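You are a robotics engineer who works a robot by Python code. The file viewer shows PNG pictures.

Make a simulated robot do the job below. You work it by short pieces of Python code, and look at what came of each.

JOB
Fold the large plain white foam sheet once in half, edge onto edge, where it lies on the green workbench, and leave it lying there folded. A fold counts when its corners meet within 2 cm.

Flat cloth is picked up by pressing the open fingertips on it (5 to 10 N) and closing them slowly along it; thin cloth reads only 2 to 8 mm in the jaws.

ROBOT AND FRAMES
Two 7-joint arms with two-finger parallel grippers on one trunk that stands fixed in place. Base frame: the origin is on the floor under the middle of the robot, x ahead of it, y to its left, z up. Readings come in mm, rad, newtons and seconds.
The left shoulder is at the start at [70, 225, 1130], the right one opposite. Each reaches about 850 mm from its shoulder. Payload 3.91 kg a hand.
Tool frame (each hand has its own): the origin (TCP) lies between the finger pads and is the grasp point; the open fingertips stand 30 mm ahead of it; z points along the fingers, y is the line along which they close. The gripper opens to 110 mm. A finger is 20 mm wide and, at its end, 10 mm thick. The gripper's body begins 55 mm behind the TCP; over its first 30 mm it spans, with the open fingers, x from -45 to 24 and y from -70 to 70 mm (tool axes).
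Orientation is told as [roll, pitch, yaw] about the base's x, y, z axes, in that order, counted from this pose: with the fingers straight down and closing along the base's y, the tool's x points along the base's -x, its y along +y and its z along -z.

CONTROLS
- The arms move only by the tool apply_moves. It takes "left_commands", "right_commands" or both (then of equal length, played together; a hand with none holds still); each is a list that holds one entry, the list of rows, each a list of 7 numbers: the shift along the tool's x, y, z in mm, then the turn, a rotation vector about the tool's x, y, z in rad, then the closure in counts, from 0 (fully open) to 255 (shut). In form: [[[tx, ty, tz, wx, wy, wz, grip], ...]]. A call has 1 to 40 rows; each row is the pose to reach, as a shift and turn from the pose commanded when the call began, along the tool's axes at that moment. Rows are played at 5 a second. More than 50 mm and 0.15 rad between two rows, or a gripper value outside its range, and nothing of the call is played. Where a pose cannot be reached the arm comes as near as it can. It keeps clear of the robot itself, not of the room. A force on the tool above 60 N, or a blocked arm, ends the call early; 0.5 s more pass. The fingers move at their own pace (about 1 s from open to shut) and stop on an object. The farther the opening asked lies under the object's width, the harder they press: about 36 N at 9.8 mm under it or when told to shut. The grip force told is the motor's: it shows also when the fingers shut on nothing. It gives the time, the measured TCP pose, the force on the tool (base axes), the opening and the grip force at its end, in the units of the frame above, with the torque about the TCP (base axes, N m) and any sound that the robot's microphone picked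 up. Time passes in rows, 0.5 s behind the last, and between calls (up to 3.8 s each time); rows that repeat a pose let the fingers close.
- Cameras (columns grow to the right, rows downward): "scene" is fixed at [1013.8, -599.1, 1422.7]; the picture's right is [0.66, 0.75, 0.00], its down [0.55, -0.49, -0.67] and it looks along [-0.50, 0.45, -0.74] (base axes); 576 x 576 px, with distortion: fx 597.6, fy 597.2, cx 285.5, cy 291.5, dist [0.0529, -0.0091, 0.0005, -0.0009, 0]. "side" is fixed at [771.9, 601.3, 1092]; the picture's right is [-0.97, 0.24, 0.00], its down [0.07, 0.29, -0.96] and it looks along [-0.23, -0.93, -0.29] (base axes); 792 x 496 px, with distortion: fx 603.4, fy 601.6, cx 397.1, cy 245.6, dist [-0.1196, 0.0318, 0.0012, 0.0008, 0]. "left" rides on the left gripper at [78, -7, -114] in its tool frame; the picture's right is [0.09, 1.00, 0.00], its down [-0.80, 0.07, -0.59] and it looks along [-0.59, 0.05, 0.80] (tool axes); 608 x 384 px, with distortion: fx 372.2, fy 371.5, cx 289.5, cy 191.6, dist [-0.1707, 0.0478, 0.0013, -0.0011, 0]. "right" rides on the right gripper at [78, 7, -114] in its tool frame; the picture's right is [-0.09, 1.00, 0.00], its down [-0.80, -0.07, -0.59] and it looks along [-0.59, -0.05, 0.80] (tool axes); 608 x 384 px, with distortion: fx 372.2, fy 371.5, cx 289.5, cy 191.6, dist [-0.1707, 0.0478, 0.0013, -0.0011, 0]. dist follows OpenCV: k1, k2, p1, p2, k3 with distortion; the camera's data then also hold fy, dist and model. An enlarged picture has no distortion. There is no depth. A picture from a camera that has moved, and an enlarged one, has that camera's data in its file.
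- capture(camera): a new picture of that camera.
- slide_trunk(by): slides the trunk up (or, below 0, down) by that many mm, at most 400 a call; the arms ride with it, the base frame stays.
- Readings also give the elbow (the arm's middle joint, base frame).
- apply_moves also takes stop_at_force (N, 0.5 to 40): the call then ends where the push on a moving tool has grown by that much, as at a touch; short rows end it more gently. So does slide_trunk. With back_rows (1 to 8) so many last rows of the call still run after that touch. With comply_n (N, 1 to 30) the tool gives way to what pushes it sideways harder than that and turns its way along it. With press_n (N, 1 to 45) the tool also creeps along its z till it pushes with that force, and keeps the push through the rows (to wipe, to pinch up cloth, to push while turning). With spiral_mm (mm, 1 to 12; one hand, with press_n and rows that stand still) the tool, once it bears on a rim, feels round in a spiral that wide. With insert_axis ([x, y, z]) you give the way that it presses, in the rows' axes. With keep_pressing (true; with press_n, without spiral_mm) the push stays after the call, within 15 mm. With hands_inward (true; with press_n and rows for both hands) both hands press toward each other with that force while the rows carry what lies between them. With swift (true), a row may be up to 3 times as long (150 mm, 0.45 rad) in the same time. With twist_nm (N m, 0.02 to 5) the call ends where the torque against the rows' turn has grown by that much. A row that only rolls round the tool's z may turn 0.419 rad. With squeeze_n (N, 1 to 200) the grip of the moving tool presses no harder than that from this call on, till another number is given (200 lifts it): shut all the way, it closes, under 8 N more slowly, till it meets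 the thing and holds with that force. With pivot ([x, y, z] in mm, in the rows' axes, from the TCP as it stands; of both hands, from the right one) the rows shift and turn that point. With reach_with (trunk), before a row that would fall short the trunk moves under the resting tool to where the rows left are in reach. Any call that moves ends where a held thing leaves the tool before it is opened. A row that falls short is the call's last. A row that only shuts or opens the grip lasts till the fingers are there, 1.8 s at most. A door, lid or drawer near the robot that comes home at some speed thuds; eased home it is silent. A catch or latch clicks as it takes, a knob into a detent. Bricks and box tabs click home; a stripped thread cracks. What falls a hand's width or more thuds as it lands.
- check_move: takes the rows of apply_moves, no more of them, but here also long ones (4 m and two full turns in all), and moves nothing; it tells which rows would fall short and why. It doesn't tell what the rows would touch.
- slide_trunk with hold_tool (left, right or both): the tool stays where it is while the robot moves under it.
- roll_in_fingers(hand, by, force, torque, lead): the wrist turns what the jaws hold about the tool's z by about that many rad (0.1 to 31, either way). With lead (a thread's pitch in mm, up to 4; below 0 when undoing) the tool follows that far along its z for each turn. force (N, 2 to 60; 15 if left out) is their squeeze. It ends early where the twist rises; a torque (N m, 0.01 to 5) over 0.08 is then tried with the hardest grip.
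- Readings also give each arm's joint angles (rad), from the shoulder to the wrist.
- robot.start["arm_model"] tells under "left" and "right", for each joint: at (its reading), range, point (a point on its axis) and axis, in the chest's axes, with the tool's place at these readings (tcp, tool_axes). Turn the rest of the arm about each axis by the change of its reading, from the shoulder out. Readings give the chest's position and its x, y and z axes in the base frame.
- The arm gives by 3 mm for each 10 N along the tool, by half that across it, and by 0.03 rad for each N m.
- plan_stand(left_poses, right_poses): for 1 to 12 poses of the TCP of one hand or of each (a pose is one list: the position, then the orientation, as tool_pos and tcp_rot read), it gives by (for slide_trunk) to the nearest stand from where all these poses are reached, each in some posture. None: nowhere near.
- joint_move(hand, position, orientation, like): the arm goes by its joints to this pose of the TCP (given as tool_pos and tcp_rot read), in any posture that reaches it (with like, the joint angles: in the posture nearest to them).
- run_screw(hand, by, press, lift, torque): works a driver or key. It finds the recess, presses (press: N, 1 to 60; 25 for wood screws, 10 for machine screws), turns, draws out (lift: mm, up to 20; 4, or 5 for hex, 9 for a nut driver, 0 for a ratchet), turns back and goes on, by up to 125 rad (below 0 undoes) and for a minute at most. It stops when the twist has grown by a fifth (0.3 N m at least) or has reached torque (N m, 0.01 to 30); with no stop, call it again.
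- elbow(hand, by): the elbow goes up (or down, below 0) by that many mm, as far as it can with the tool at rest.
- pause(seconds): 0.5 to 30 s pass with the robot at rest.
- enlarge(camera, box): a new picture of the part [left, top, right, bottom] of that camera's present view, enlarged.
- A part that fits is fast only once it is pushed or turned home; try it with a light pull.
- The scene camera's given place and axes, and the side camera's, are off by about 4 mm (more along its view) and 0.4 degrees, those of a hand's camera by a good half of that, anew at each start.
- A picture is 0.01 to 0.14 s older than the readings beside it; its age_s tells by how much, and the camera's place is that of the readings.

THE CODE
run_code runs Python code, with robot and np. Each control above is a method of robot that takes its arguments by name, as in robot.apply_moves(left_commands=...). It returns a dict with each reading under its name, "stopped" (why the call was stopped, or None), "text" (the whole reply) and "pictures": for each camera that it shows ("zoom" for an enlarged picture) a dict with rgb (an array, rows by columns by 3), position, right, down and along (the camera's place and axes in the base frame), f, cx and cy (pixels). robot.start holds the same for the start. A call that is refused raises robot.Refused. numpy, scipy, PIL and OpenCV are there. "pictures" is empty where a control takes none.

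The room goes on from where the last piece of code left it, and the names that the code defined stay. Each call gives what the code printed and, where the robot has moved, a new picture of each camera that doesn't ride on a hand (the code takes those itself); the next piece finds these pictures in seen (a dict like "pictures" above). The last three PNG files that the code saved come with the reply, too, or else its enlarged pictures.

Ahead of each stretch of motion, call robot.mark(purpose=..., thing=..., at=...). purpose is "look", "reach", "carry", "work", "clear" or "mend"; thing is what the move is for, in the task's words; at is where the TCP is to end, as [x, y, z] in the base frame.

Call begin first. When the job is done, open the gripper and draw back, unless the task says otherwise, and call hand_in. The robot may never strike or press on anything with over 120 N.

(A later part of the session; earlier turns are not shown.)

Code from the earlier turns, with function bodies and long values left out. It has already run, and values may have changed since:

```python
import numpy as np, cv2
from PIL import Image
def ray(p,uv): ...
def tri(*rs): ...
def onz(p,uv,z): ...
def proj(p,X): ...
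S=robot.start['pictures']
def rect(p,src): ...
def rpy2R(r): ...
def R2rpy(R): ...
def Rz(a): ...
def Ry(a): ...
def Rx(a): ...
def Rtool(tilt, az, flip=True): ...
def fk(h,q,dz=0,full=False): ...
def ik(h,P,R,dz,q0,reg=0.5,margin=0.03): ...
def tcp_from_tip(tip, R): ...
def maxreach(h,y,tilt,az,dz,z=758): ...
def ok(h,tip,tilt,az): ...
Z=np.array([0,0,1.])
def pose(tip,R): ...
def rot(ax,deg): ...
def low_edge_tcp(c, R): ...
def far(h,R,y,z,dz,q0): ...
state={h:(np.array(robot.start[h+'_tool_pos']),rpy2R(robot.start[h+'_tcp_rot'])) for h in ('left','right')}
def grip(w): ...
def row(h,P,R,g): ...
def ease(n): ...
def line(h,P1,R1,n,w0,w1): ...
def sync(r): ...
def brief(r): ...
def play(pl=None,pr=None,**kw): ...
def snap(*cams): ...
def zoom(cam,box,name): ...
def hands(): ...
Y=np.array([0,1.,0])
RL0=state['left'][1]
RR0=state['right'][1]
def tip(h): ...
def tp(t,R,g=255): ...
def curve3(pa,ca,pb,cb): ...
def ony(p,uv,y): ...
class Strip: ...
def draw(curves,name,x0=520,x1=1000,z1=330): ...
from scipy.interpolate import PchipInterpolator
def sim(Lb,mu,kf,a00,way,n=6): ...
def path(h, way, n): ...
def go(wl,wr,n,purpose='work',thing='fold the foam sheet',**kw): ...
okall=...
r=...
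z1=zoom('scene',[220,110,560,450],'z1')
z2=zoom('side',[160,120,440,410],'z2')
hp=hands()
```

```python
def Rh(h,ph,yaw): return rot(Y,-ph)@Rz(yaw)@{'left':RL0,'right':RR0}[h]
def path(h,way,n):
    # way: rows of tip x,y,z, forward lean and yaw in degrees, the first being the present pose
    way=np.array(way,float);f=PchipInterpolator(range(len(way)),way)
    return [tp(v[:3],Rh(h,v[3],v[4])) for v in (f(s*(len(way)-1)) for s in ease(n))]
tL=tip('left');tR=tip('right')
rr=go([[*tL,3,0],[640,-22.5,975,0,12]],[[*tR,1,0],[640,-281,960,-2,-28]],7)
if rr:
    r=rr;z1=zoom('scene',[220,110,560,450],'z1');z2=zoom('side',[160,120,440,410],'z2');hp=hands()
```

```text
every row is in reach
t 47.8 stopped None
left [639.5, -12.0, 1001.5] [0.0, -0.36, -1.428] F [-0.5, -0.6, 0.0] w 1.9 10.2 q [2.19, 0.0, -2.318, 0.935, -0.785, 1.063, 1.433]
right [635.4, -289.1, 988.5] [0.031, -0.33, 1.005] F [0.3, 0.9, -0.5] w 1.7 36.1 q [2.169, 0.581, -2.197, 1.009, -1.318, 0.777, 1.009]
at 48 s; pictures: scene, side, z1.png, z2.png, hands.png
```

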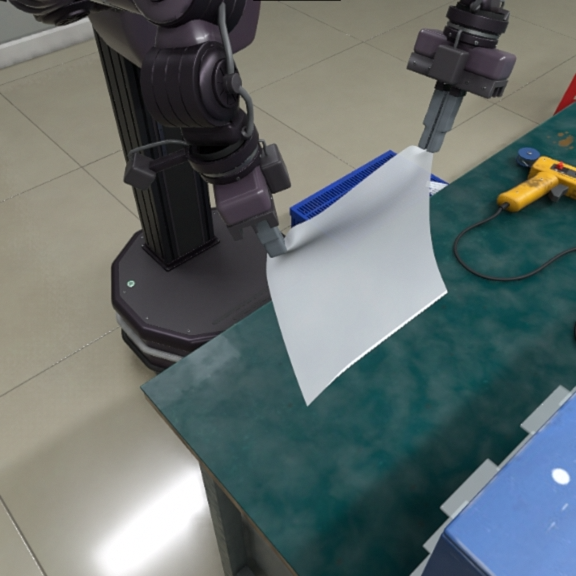

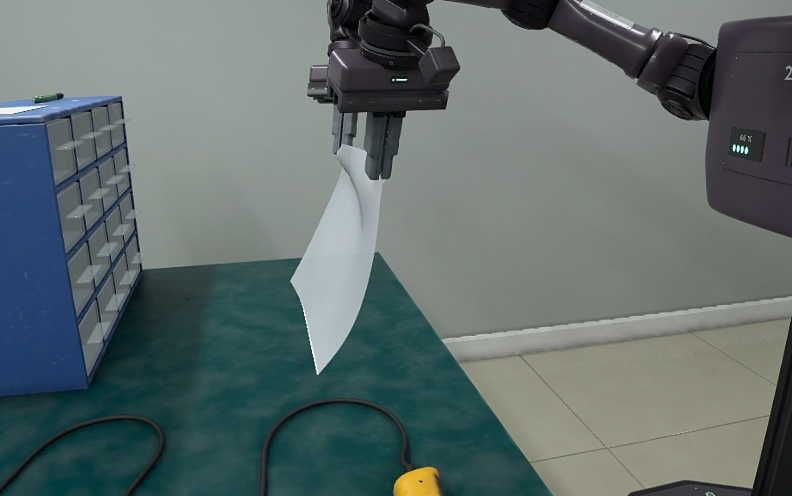

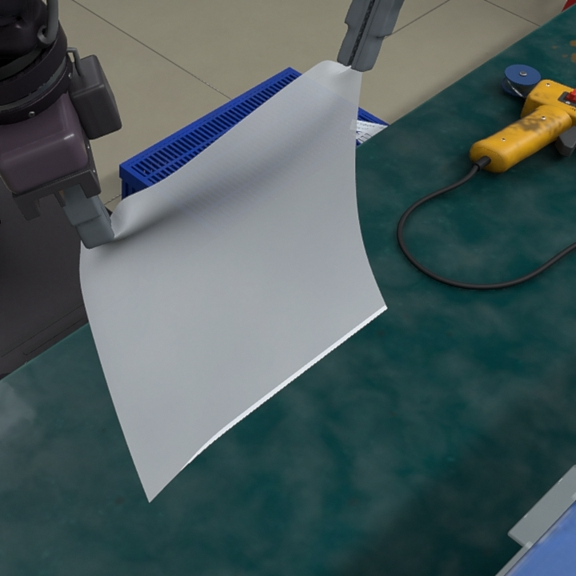

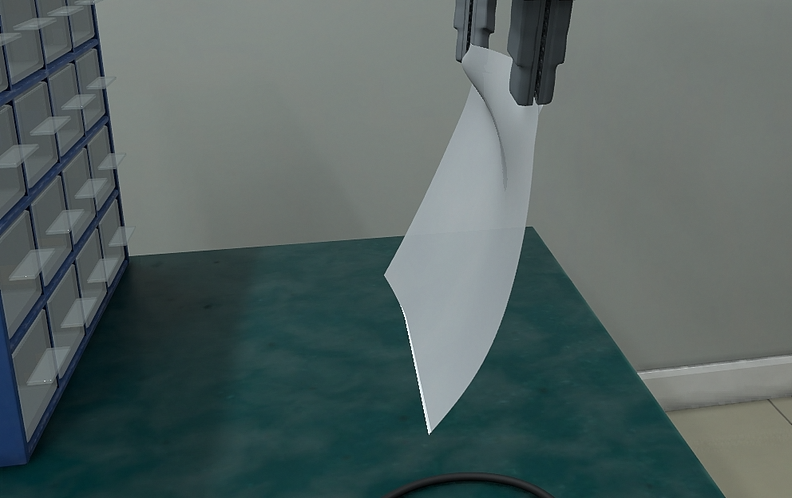

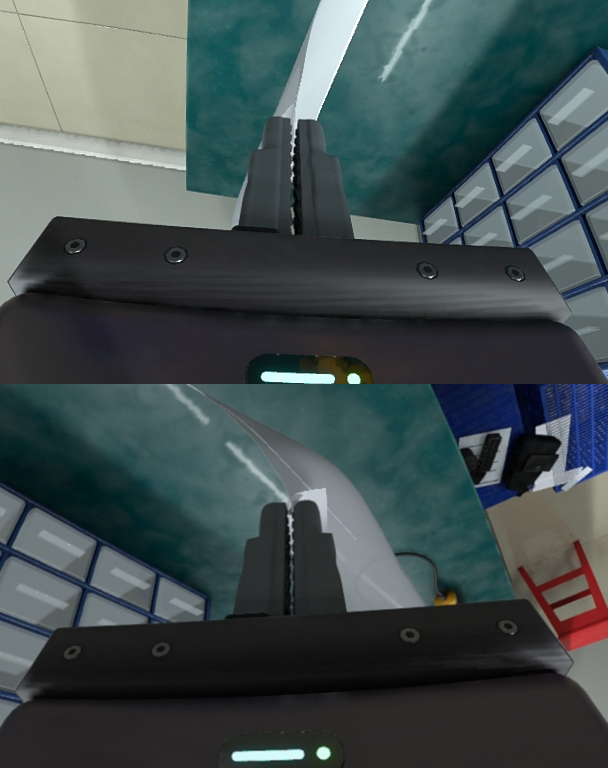

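```python
sync(r);tL=tip('left');tR=tip('right');print(tL,tR)
FL1=tri(ray(z1,(387,308)),ray(z2,(429,434)))[0];FR1=tri(ray(z1,(149.5,502)),ray(z2,(384,275)))[0]
print(FL1,FR1,np.linalg.norm(FL1-tL),np.linalg.norm(FR1-tR))
def sim2(Lb,mu,kf,a00,way,n=6,L=238):
    s=Strip(L,Lb,mu);s.p0=np.array([640.,0])
    for p in [np.array([640,223*t]) for t in np.linspace(.1,1,10)]: s.step(p,np.radians(a00),kf*Lb**3)
    way=np.array(way,float);f=PchipInterpolator(range(len(way)),way);cur=[s.X()]
    for i in range(len(way)-1):
        for t in np.linspace(0,1,n+1)[1:]:
            x,z,ph=f(i+t);X=s.step(np.array([x,z]),np.radians(a00+ph),kf*Lb**3)
        cur.append(X)
    return cur
ims=[]
way=[(640,223,0),(675,229,8),(712,230,17),(750,218,27),(775,180,36),(778,120,44),(762,60,48)]
for Lb,mu,kf,a00 in ((35,0.5,0.05,-60),(45,0.3,0.05,-55),(45,0.6,0.05,-55),(55,0.5,0.1,-50)):
    cur=sim2(Lb,mu,kf,a00,way);print(Lb,mu,[c[-1].round().tolist() for c in cur])
    ims.append(np.array(draw(cur,'sim.png',x0=560,x1=920,z1=245)))
Image.fromarray(np.vstack([np.hstack(ims[:2]),np.hstack(ims[2:])])).save('sim.png')
```

```text
[641.   -22.46 973.42] [ 639.82 -280.4   960.13]
[717.09  -9.64 750.95] [ 725.63 -307.81  758.1 ] 235.46785396006726 221.21015714977202
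35 0.5 [[702.0, -0.0], [701.0, -0.0], [702.0, -0.0], [702.0, -0.0], [702.0, -0.0], [702.0, -0.0], [701.0, -0.0]]
45 0.3 [[708.0, -0.0], [708.0, -0.0], [709.0, -0.0], [708.0, -0.0], [708.0, -0.0], [707.0, -0.0], [707.0, -0.0]]
45 0.6 [[709.0, -0.0], [709.0, -0.0], [709.0, -0.0], [709.0, -0.0], [709.0, -0.0], [709.0, -0.0], [708.0, -0.0]]
55 0.5 [[716.0, -0.0], [716.0, -0.0], [716.0, -0.0], [717.0, -0.0], [717.0, -0.0], [717.0, -0.0], [716.0, -0.0]]
at 48 s; pictures: sim.png
```

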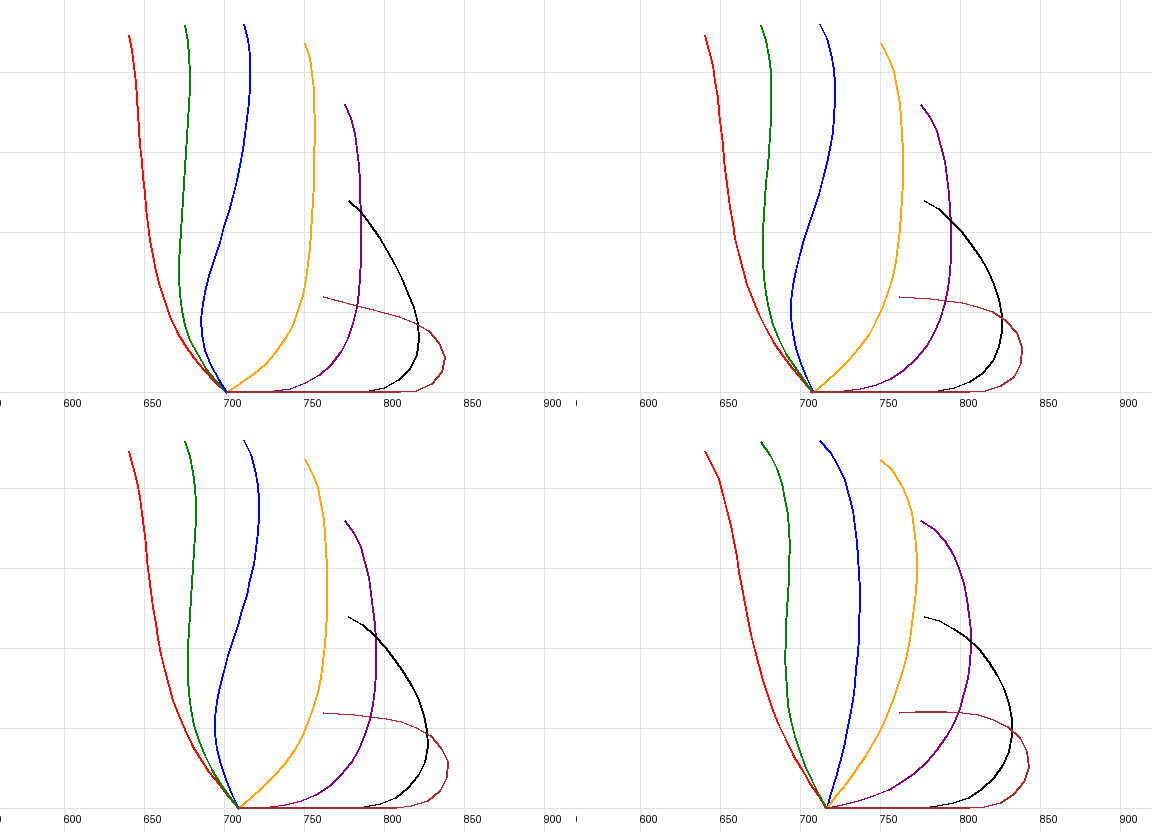

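```python
rr=go([[*tL,0,12],[678,-22.5,980,8,12],[718,-22.5,980,17,12],[760,-22.5,964,28,12]],
      [[*tR,-2,-28],[678,-280.5,963,6,-28],[718,-281,964,15,-26],[760,-281,950,26,-24]],14)
if rr:
    r=rr;z1=zoom('scene',[260,130,576,446],'z1');z2=zoom('side',[120,120,400,410],'z2');hp=hands()
```

```text
every row is in reach
t 51.8 stopped None
left [746.1, -12.2, 990.3] [0.525, -0.381, -1.634] F [-0.6, -0.2, -0.8] w 1.9 9.9 q [2.049, 0.019, -2.229, 0.836, -0.665, 0.559, 1.244]
right [744.0, -289.2, 973.0] [-0.462, -0.528, 1.28] F [-0.7, 0.3, 0.2] w 1.7 35.9 q [1.991, 0.675, -2.03, 1.019, -0.836, 0.429, 0.988]
at 52 s; pictures: scene, side, z1.png, z2.png, hands.png
```

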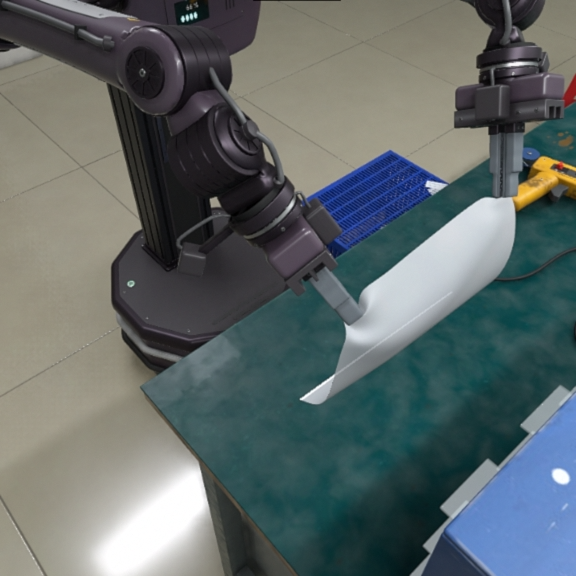

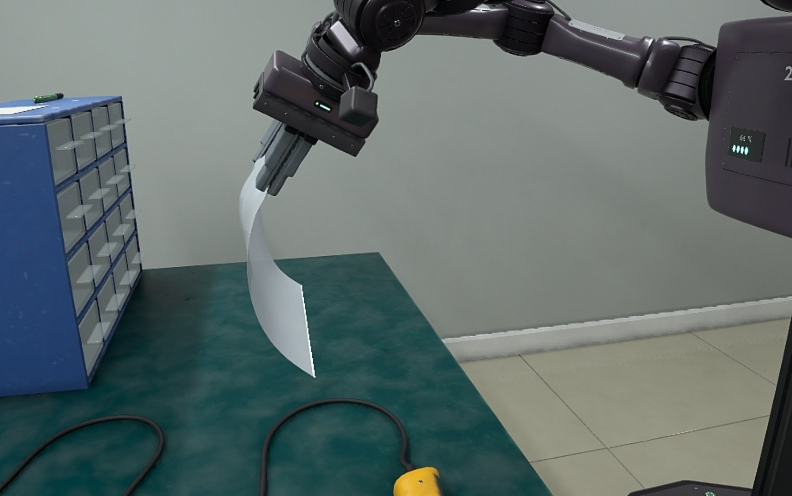

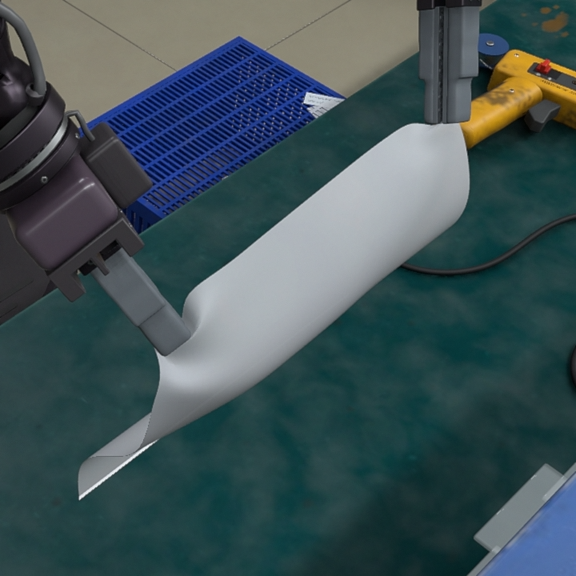

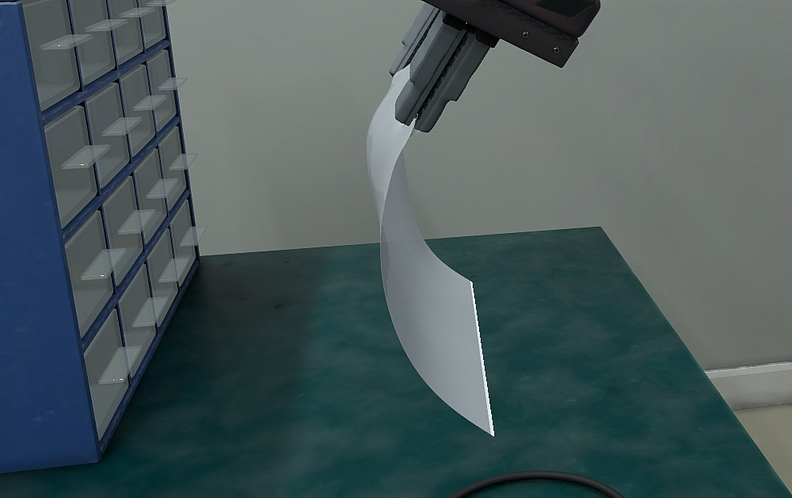

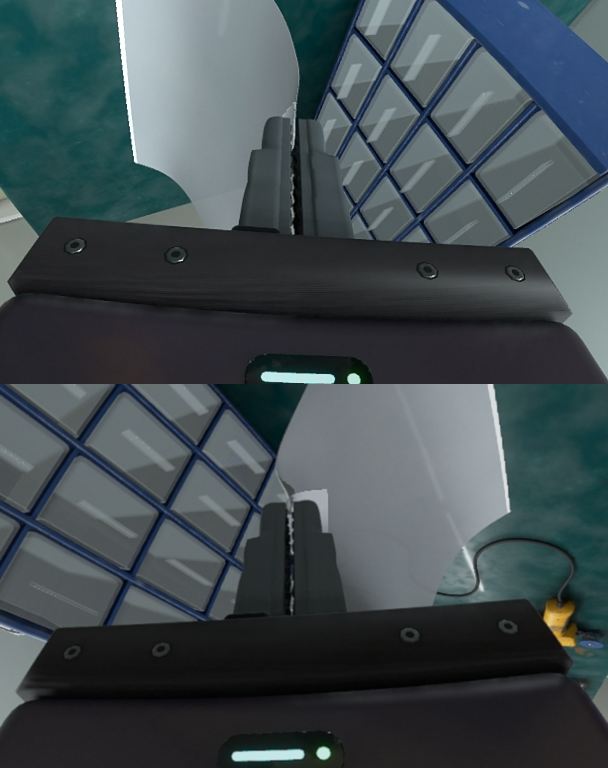

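```python
sync(r);tL=tip('left');tR=tip('right');print(tL,tR)
FL1=onz(z2,(494,436),750.5);FR1=tri(ray(z1,(78.5,499.5)),ray(z2,(472,282)),ray(hp['left'],(133,162)))[0]
print(FL1,onz(hp['right'],(510,128),750.5),FR1)
rr=go([[*tL,28,12],[779,-22.5,915,36,11],[779,-22.5,860,41,9],[765,-22.5,815,44,7]],
      [[*tR,26,-24],[782,-281,905,34,-21],[784,-281,856,40,-17],[772,-281,815,43,-13]],14)
if rr:
    r=rr;z1=zoom('scene',[270,240,530,500],'z1');z2=zoom('side',[170,240,400,400],'z2');hp=hands()
```

```text
[760.5  -22.78 966.2 ] [ 760.69 -280.07  949.8 ]
[718.9   -7.36 750.5 ] [718.91  -3.69 750.5 ] [ 709.19 -306.03  747.37]
every row is in reach
t 55.5 stopped None
left [743.4, -10.9, 832.8] [0.804, -0.284, -1.789] F [0.2, -1.3, 0.8] w 1.9 9.6 q [1.745, 0.185, -2.128, 1.107, -0.433, -0.068, 0.979]
right [751.6, -292.0, 831.5] [-0.806, -0.452, 1.609] F [-0.1, 1.2, 0.3] w 1.7 35.7 q [1.7, 0.808, -2.079, 1.185, -0.293, 0.173, 0.752]
at 55 s; pictures: scene, side, z1.png, z2.png, hands.png
```

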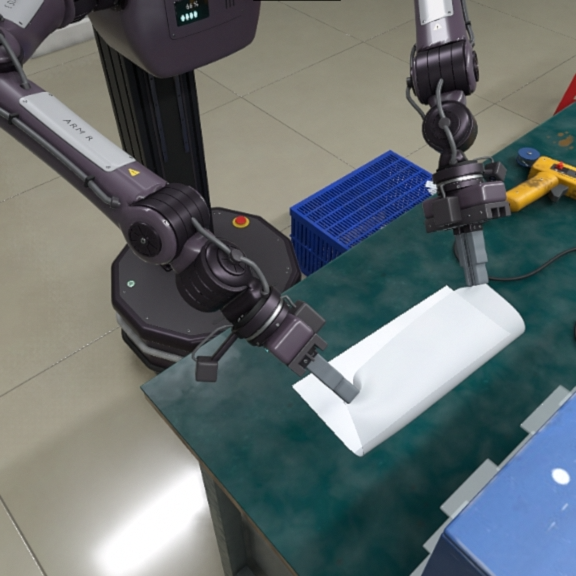

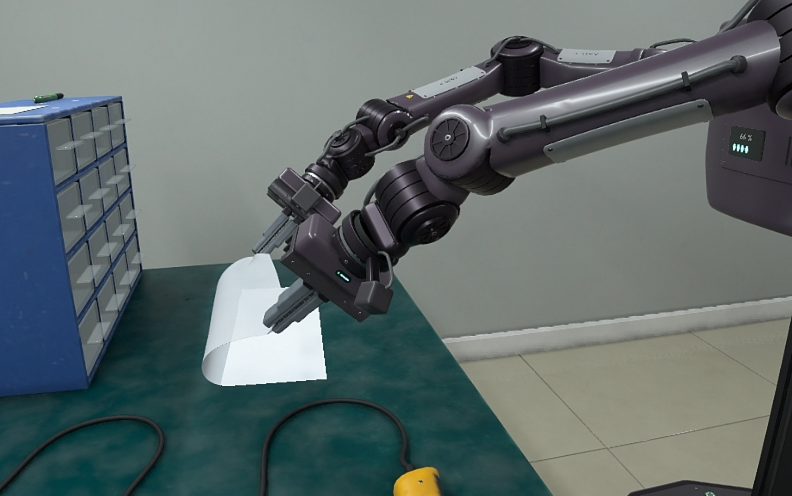

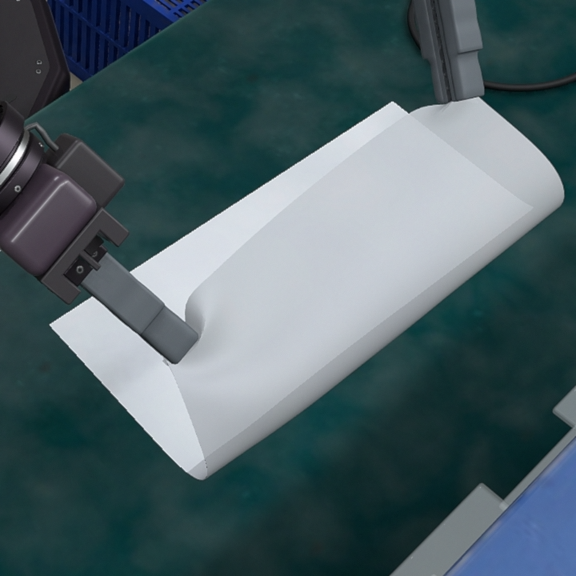

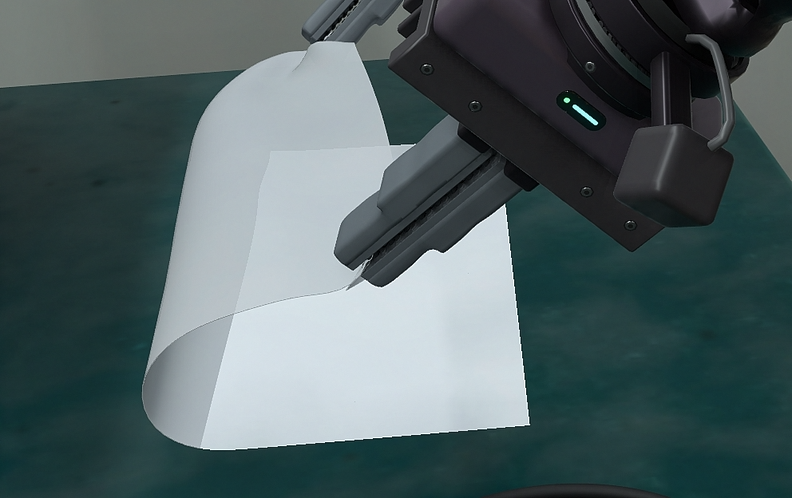

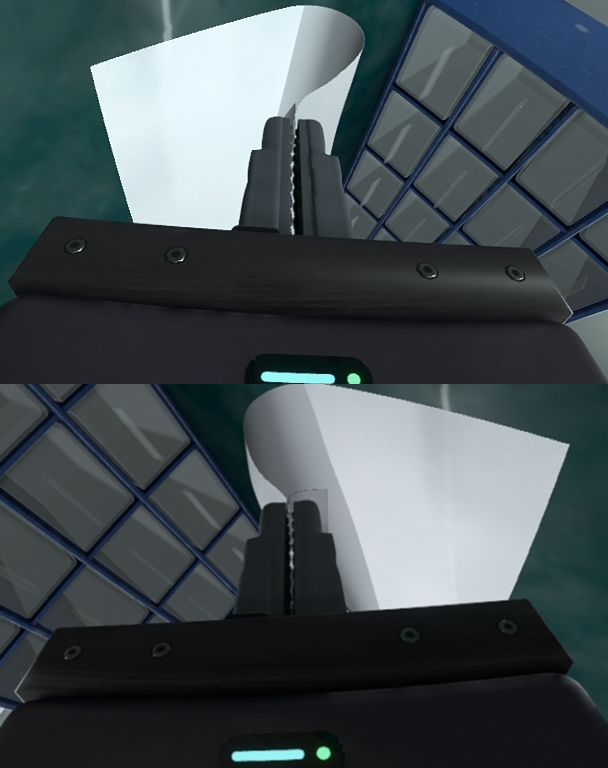

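```python
sync(r);tL=tip('left');tR=tip('right');print(tL,tR)
BL=tri(ray(z1,(394,101)),ray(z2,(529.5,424.5)),ray(hp['left'],(90.5,66)));print(BL,onz(hp['left'],(90.5,66),750.5))
print('BR',onz(z1,(49,325),750.5),onz(hp['right'],(570,60),750.5),tri(ray(z1,(49,325)),ray(hp['right'],(570,60))))
Ls=[(529.5,424.5),(380,437),(240,450),(202,448),(175,440),(153,422),(142,395),(148,368),(170,344),(200,326),(235,314),(290,301),(335,292),(350,286),(363,268)]
Lh=[(90.5,66),(180,35),(260,11),(300,5),(325,7),(348,17),(362,35),(363,55),(350,72),(330,83),(310,93),(298,104),(294,115)]
c=np.array([ony(z2,u,y) for u,y in zip(Ls,np.interp(range(len(Ls)),[0,4,len(Ls)-1],[-6,-8,-10]))]);print(c)
print('arc',np.cumsum(np.linalg.norm(np.diff(c,axis=0),axis=1)))
zl=zoom('left',[220,0,420,150],'zl');zr=zoom('right',[210,0,410,160],'zr');z3=zoom('scene',[310,355,400,445],'z3')
```

```text
[763.23 -21.27 812.82] [ 772.88 -282.11  812.81]
(array([707.66,   0.96, 750.84]), [np.float64(1.8747975455143318), np.float64(1.3869443107188013), np.float64(0.5826727928448271)]) [707.14   0.75 750.5 ]
BR [ 687.8  -299.39  750.5 ] [ 684.24 -298.7   750.5 ] (array([ 685.19, -296.69,  746.72]), [np.float64(1.0706171548358079), np.float64(1.0706171548357688)])
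[[705.73  -6.   747.69]
 [760.29  -6.5  749.66]
 [809.63  -7.   750.89]
 [822.59  -7.5  753.21]
 [831.51  -8.   757.38]
 [838.29  -8.2  765.37]
 [841.01  -8.4  776.28]
 [838.08  -8.6  786.37]
 [829.97  -8.8  794.59]
 [819.38  -9.   800.19]
 [807.27  -9.2  803.31]
 [788.24  -9.4  806.05]
 [772.54  -9.6  807.67]
 [767.2   -9.8  809.31]
 [762.26 -10.   815.68]]
arc [ 54.59 103.96 117.13 126.99 137.47 148.72 159.22 170.78 182.75 195.26
 214.49 230.27 235.87 243.93]
at 55 s; pictures: zl.png, zr.png, z3.png
```

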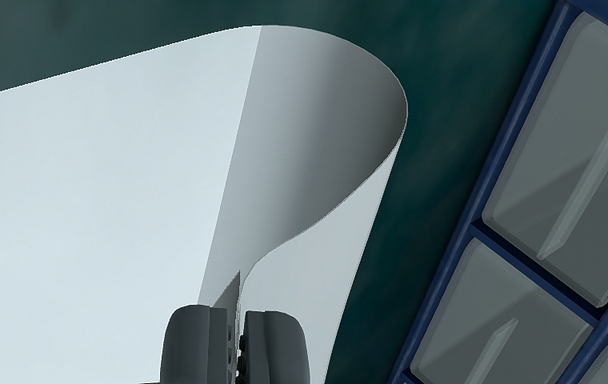

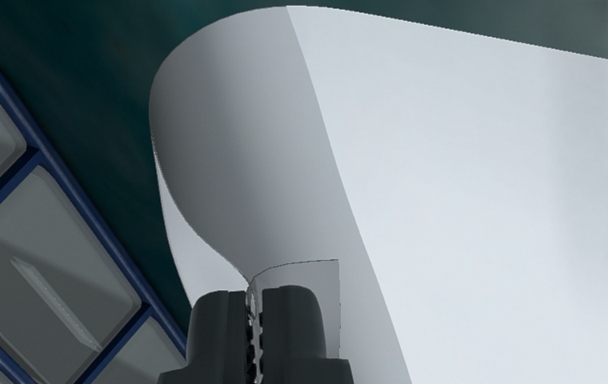

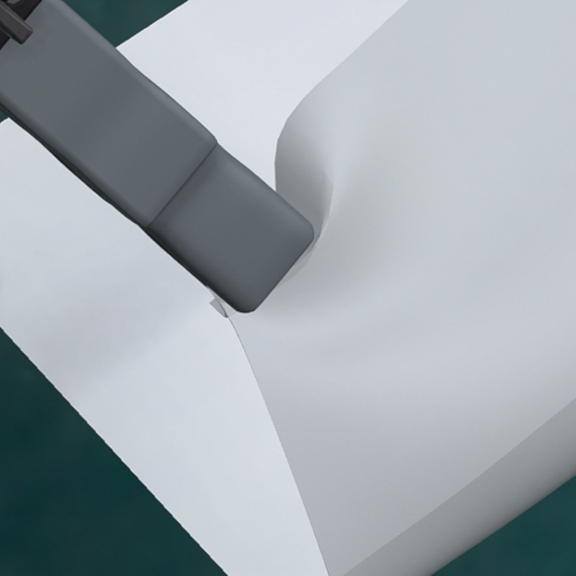

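```python
BL=np.array([707.4,0.8,750.5]);BR=np.array([686,-299,750.5])
V2=(BL-BR)/np.linalg.norm(BL-BR);U2=np.cross(V2,Z)
gL=BL+31*U2-20.5*V2+[0,0,27];gR=BR+45*U2+20.5*V2+[0,0,29];print(gL,gR,np.linalg.norm(gL-gR))
for h,g,ph,yw in (('left',gL,42,2),('right',gR,42,-10)):
    P,R,_=tp(g,Rh(h,ph,yw))
    pts=np.array([P+R@[x,y,z] for x in (-45,24) for y in (-70,70) for z in (-55,-85)])
    print(h,'body lowest',pts[pts[:,2].argmin()],'camera',P+R@[78,0,-114])
print('glue gun',onz(S['scene'],(502,205),775),onz(S['scene'],(527,155),790))
rr=go([[*tL,44,7],[*((tL+gL)/2+[-2,0,2]),43,4.5],[*gL,42,2]],[[*tR,43,-13],[*((tR+gR)/2+[-2,0,2]),42.5,-11.5],[*gR,42,-10]],8)
if rr:
    r=rr;z1=zoom('scene',[270,240,530,500],'z1');z2=zoom('side',[170,240,400,400],'z2');hp=hands()
```

```text
[736.86 -21.86 777.5 ] [ 732.35 -281.76  779.5 ] 259.94778313312224
left body lowest [638.76  33.12 784.98] camera [668.51 101.56 860.66]
right body lowest [ 624.73 -315.23  779.15] camera [ 638.07 -400.89  840.64]
glue gun [665.03 194.35 775.  ] [620.45 325.74 790.  ]
every row is in reach
t 57.5 stopped None
left [719.0, -11.8, 799.8] [0.765, -0.238, -1.842] F [0.4, -0.8, -0.5] w 1.9 9.5 q [1.719, 0.199, -2.152, 1.168, -0.422, -0.086, 0.925]
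right [712.8, -294.0, 799.8] [-0.793, -0.42, 1.64] F [1.1, 0.2, 0.4] w 1.7 36.0 q [1.679, 0.908, -2.1, 1.337, -0.267, 0.103, 0.682]
at 57 s; pictures: scene, side, z1.png, z2.png, hands.png
```

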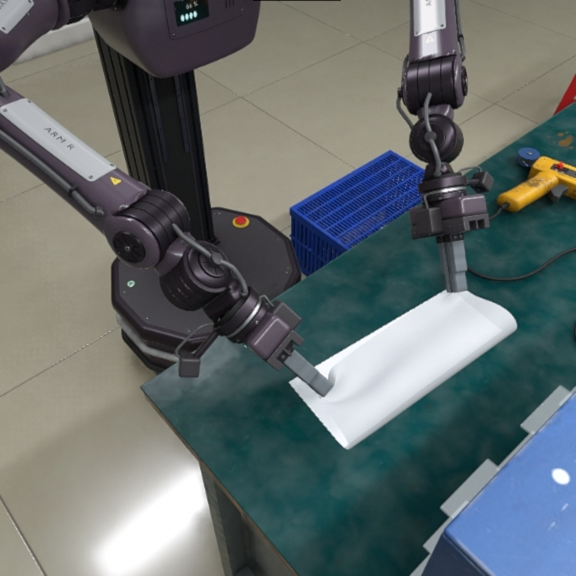

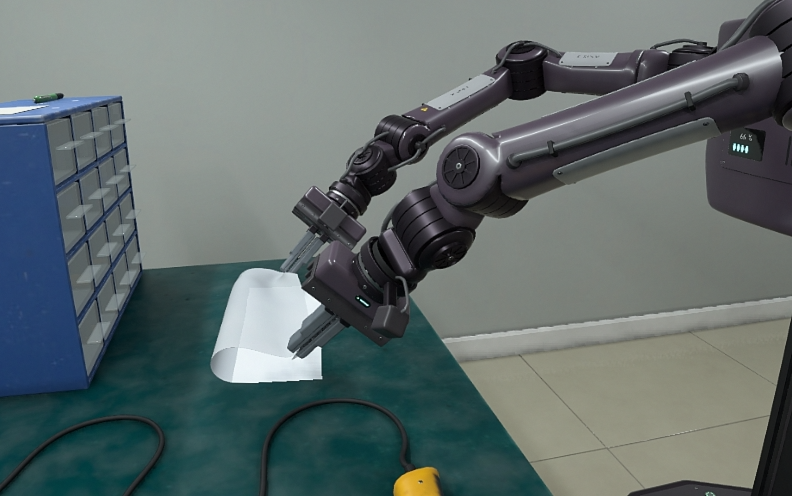

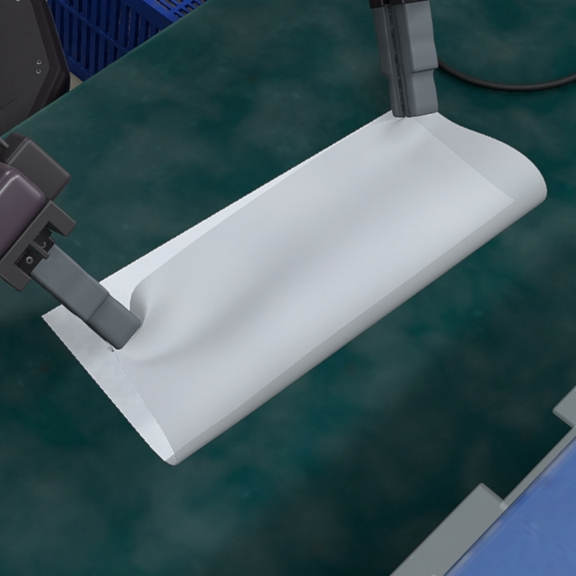

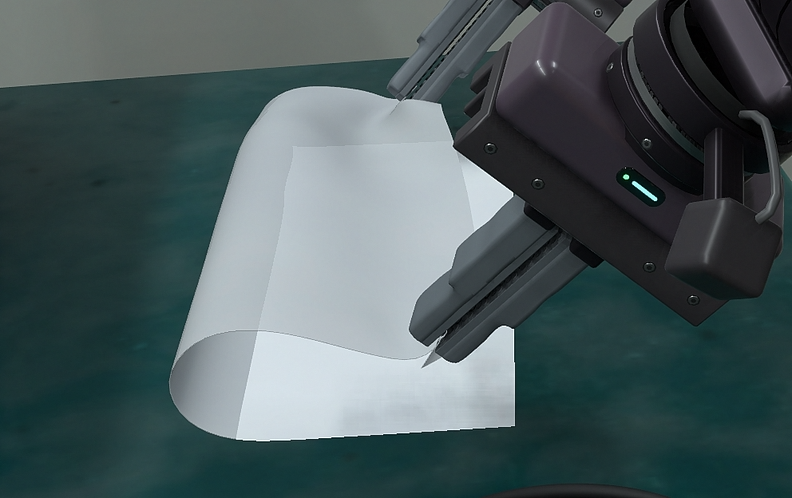

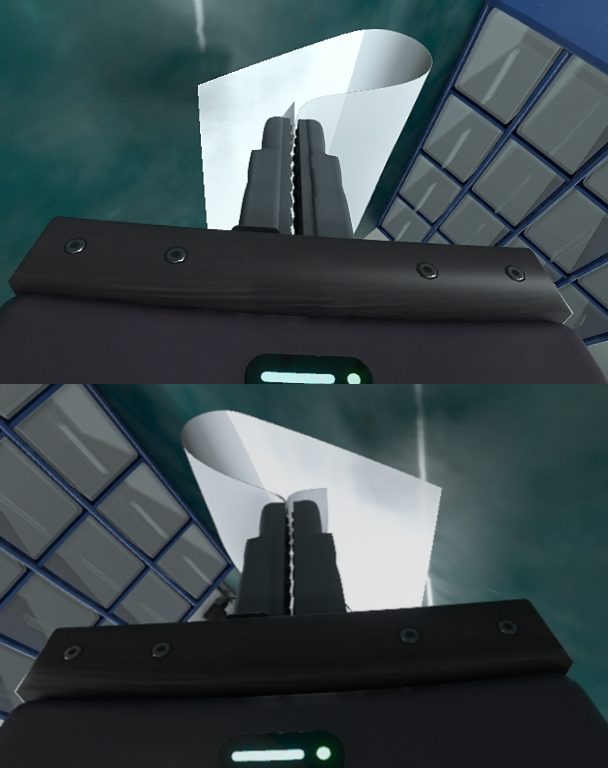

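```python
sync(r);tL=tip('left');tR=tip('right');print(tL,tR)
print('BL',tri(ray(z2,(514.5,426)),ray(hp['left'],(198,86))),onz(hp['left'],(198,86),750.5),onz(z2,(514.5,426),750.5))
print('BR',onz(z1,(42,316),750.5),onz(hp['right'],(442,104),750.5))
print('bottom edge',[onz(z1,u,750.5) for u in ((100,281),(200,222),(290,170),(390,112))])
Ls=[(514.5,426),(380,434),(270,441),(236,439),(205,430),(182,413),(169,383),(177,357),(200,339),(235,331),(280,333),(330,346),(390,358),(420,355),(437,340)]
c=np.array([ony(z2,u,y) for u,y in zip(Ls,np.interp(range(len(Ls)),[0,4,len(Ls)-1],[-2,-10,-7]))]);print(c)
print('arc',np.cumsum(np.linalg.norm(np.diff(c,axis=0),axis=1)))
print('top edge',curve3(z1,[(133,293),(170,258),(215,225),(260,193)],z2,[(441,104),(453,142),(463,175),(473,228),(480,280)]))
z3=zoom('scene',[280,280,470,420],'z3');zl=zoom('left',[180,10,450,180],'zl');zr=zoom('right',[170,10,460,190],'zr')
```

```text
[737.65 -22.28 778.77] [ 733.53 -283.96  780.58]
BL (array([712.11,   2.26, 752.46]), [np.float64(0.035678927368727326), np.float64(0.03567892736866899)]) [712.99   0.47 750.5 ] [711.78  -1.27 750.5 ]
BR [ 680.25 -298.27  750.5 ] [ 676.46 -299.83  750.5 ]
bottom edge [array([ 684.78, -254.61,  750.5 ]), array([ 693.79, -175.55,  750.5 ]), array([703.14, -99.85, 750.5 ]), array([714.18,  -9.23, 750.5 ])]
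[[711.7   -2.   750.08]
 [760.26  -4.   752.28]
 [798.97  -6.   753.62]
 [810.72  -8.   754.92]
 [821.18 -10.   758.86]
 [828.38  -9.7  766.8 ]
 [831.69  -9.4  779.27]
 [828.1   -9.1  789.15]
 [819.79  -8.8  795.3 ]
 [807.75  -8.5  797.1 ]
 [792.51  -8.2  794.64]
 [775.63  -7.9  787.62]
 [754.9   -7.6  780.43]
 [744.21  -7.3  780.46]
 [737.86  -7.   785.86]]
arc [ 48.65  87.44  99.42 110.77 121.5  134.4  144.92 155.26 167.44 182.89
 201.17 223.1  233.8  242.14]
top edge [[ 709.23 -251.    760.65]
 [ 711.79 -223.44  773.67]
 [ 711.29 -183.2   770.94]
 [ 712.23 -142.94  770.16]]
at 57 s; pictures: z3.png, zl.png, zr.png
```

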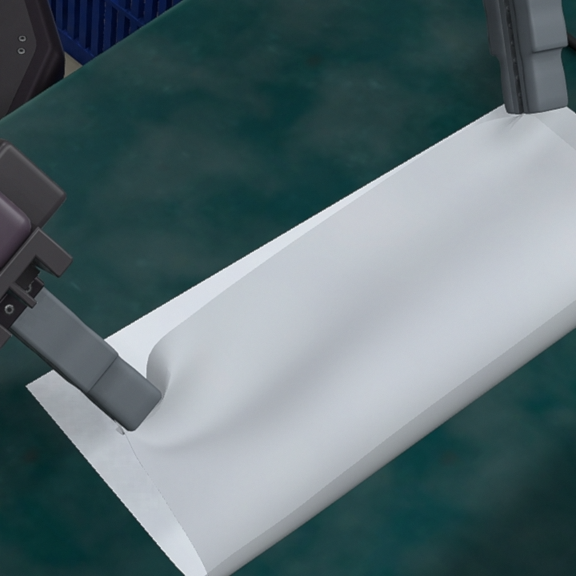

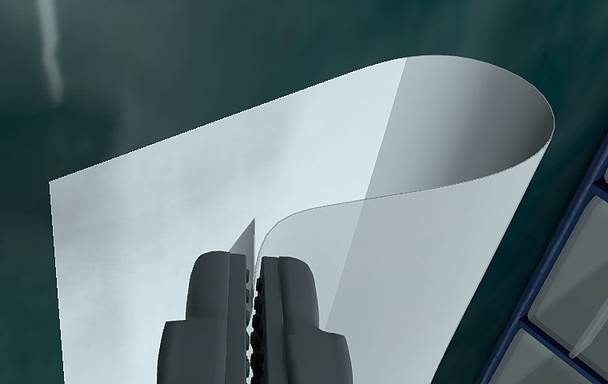

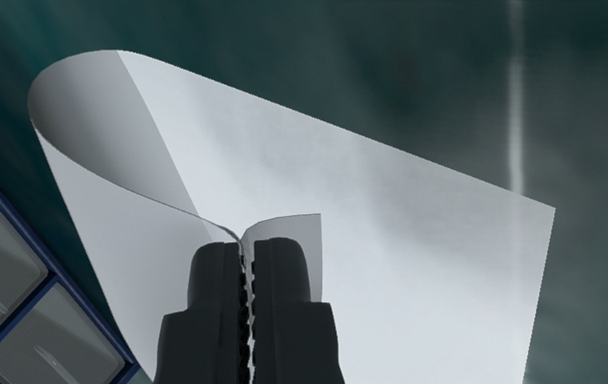

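```python
gL=tL+[-6,0.5,-9];gR=tR+[-18,2.5,-10.5];print(gL,gR,np.linalg.norm(gL-gR))
rr=go([[*tL,42,2],[*gL,41,2]],[[*tR,42,-10],[*gR,41,-10]],6)
if rr:
    r=rr;sync(r);z1=zoom('scene',[270,240,530,500],'z1');z2=zoom('side',[170,240,400,400],'z2');hp=hands()
```

```text
[731.65 -21.78 769.77] [ 715.53 -281.46  770.08] 260.17733730067533
every row is in reach
t 59.2 stopped None
left [714.8, -11.9, 791.3] [0.74, -0.248, -1.843] F [0.1, -0.7, 0.1] w 1.9 9.9 q [1.705, 0.202, -2.149, 1.166, -0.428, -0.07, 0.922]
right [693.5, -290.4, 787.6] [-0.772, -0.417, 1.63] F [-0.3, 0.1, 0.5] w 1.7 35.8 q [1.674, 0.944, -2.101, 1.405, -0.276, 0.068, 0.675]
at 59 s; pictures: scene, side, z1.png, z2.png, hands.png
```

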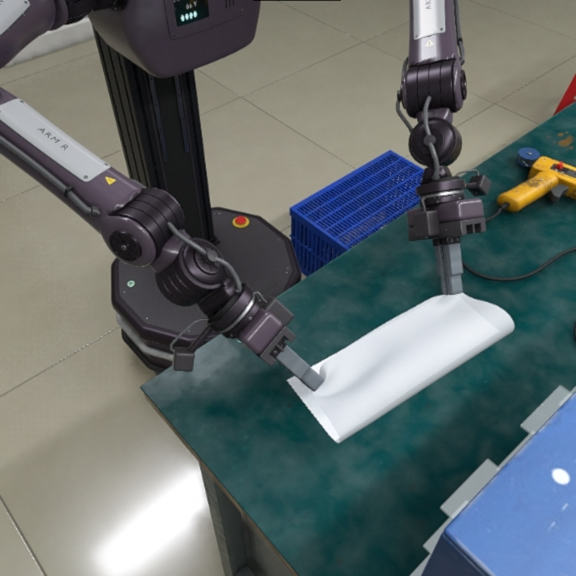

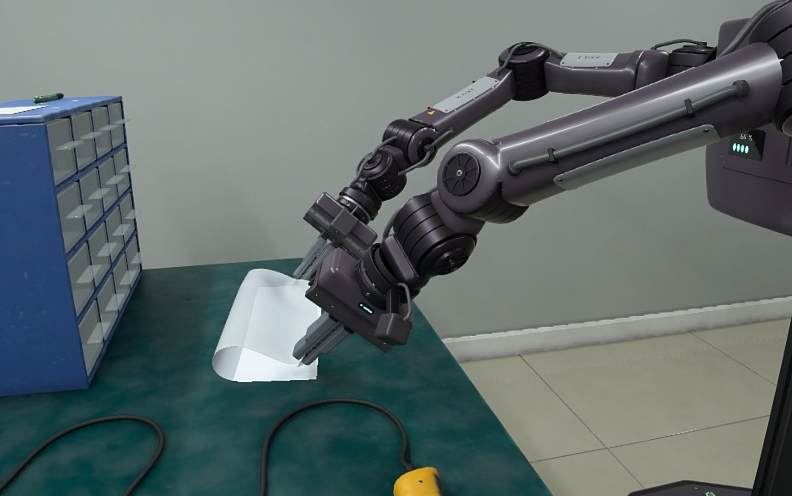

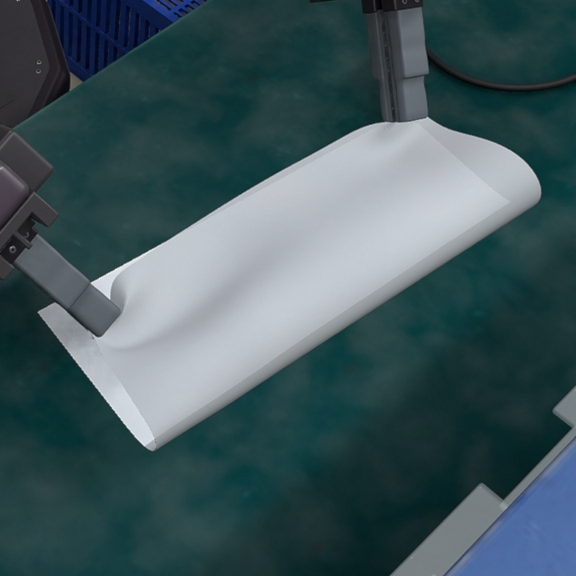

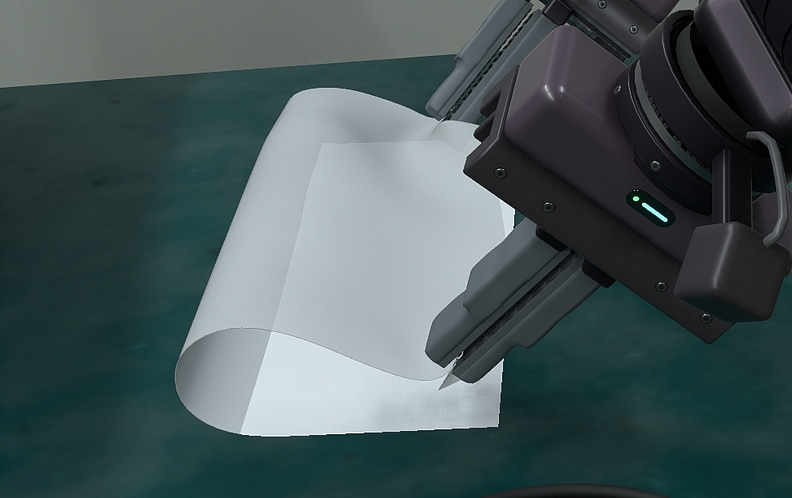

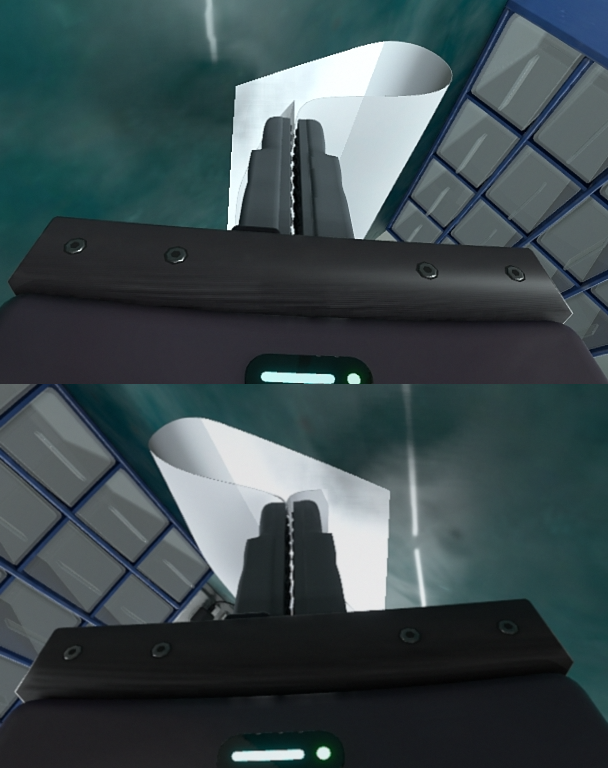

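```python
tL=tip('left');tR=tip('right');print(tL,tR)
BL=onz(hp['left'],(235.5,86),751);print('BL',BL,onz(z2,(499,427),750.5))
BR=onz(hp['right'],(390,108),750.5);print('BR',BR,onz(z1,(38,312),750.5))
BL=(BL+onz(z2,(499,427),750.5))/2;BR=(BR+onz(z1,(38,312),750.5))/2
V2=(BL-BR)*[1,1,0];V2/=np.linalg.norm(V2);U2=np.cross(V2,Z)
print('angle',np.degrees(np.arctan2(U2[1],U2[0])),'left tip',(tL-BL)@U2,(tL-BL)@V2,'right tip',(tR-BR)@U2,(tR-BR)@V2)
z3=zoom('scene',[280,270,480,410],'z3');zl=zoom('left',[200,30,470,240],'zl');zr=zoom('right',[140,20,430,235],'zr')
```

```text
[732.82 -22.58 769.82] [ 713.88 -280.47  767.95]
BL [717.96   1.18 751.  ] [717.4  -1.9 750.5]
BR [ 672.15 -296.71  750.5 ] [ 676.52 -298.16  750.5 ]
angle -8.301369022765742 left tip 18.189336902723124 -19.79851200305356 right tip 36.67612921932257 22.498103925006983
at 59 s; pictures: z3.png, zl.png, zr.png
```

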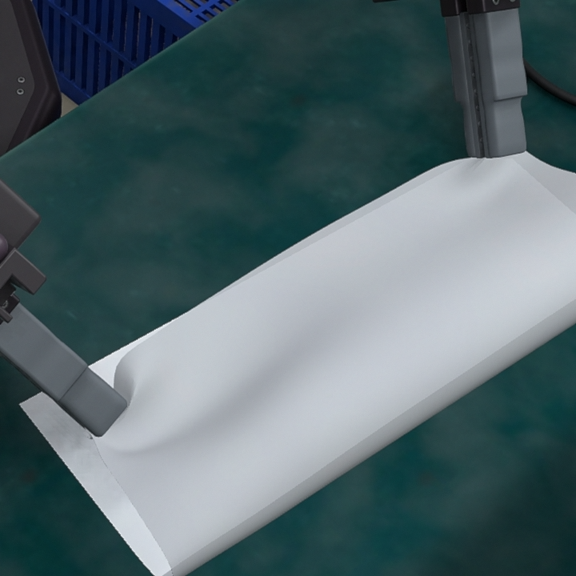

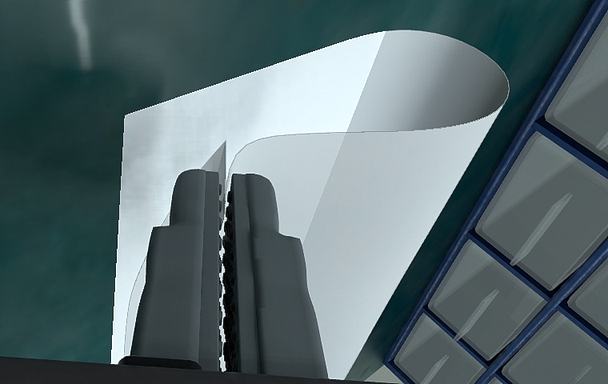

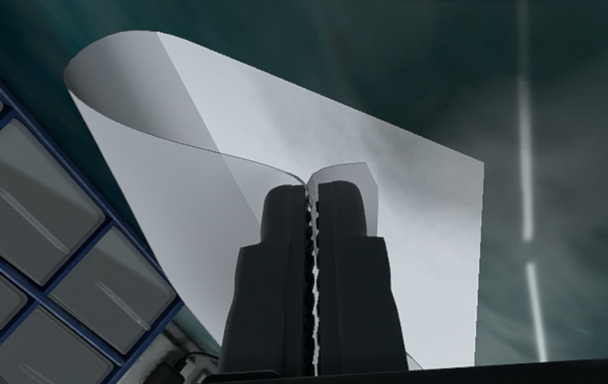

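```python
robot.mark(purpose='clear',thing='foam sheet',at=[float(x) for x in state['left'][0]+[0,0,2]])
ws=[6,11,16,20]
pl=[(state['left'][0]+[0,0,0.5*(i+1)],state['left'][1],grip(w)) for i,w in enumerate(ws)]
pr=[(state['right'][0]+[0,0,0.9*(i+1)],state['right'][1],grip(w)) for i,w in enumerate(ws)]
r=play(pl,pr)
z1=zoom('scene',[270,240,530,500],'z1');z2=zoom('side',[170,240,400,400],'z2');hp=hands()
```

```text
t 61.3 stopped None
left [715.1, -12.3, 793.1] [0.734, -0.244, -1.841] F [-0.5, 0.3, -0.3] w 19.4 0.1 q [1.71, 0.201, -2.145, 1.166, -0.436, -0.065, 0.922]
right [692.3, -290.7, 792.2] [-0.766, -0.42, 1.629] F [-0.8, 0.3, -0.7] w 20.2 0.2 q [1.681, 0.951, -2.096, 1.412, -0.29, 0.073, 0.677]
at 61 s; pictures: scene, side, z1.png, z2.png, hands.png
```

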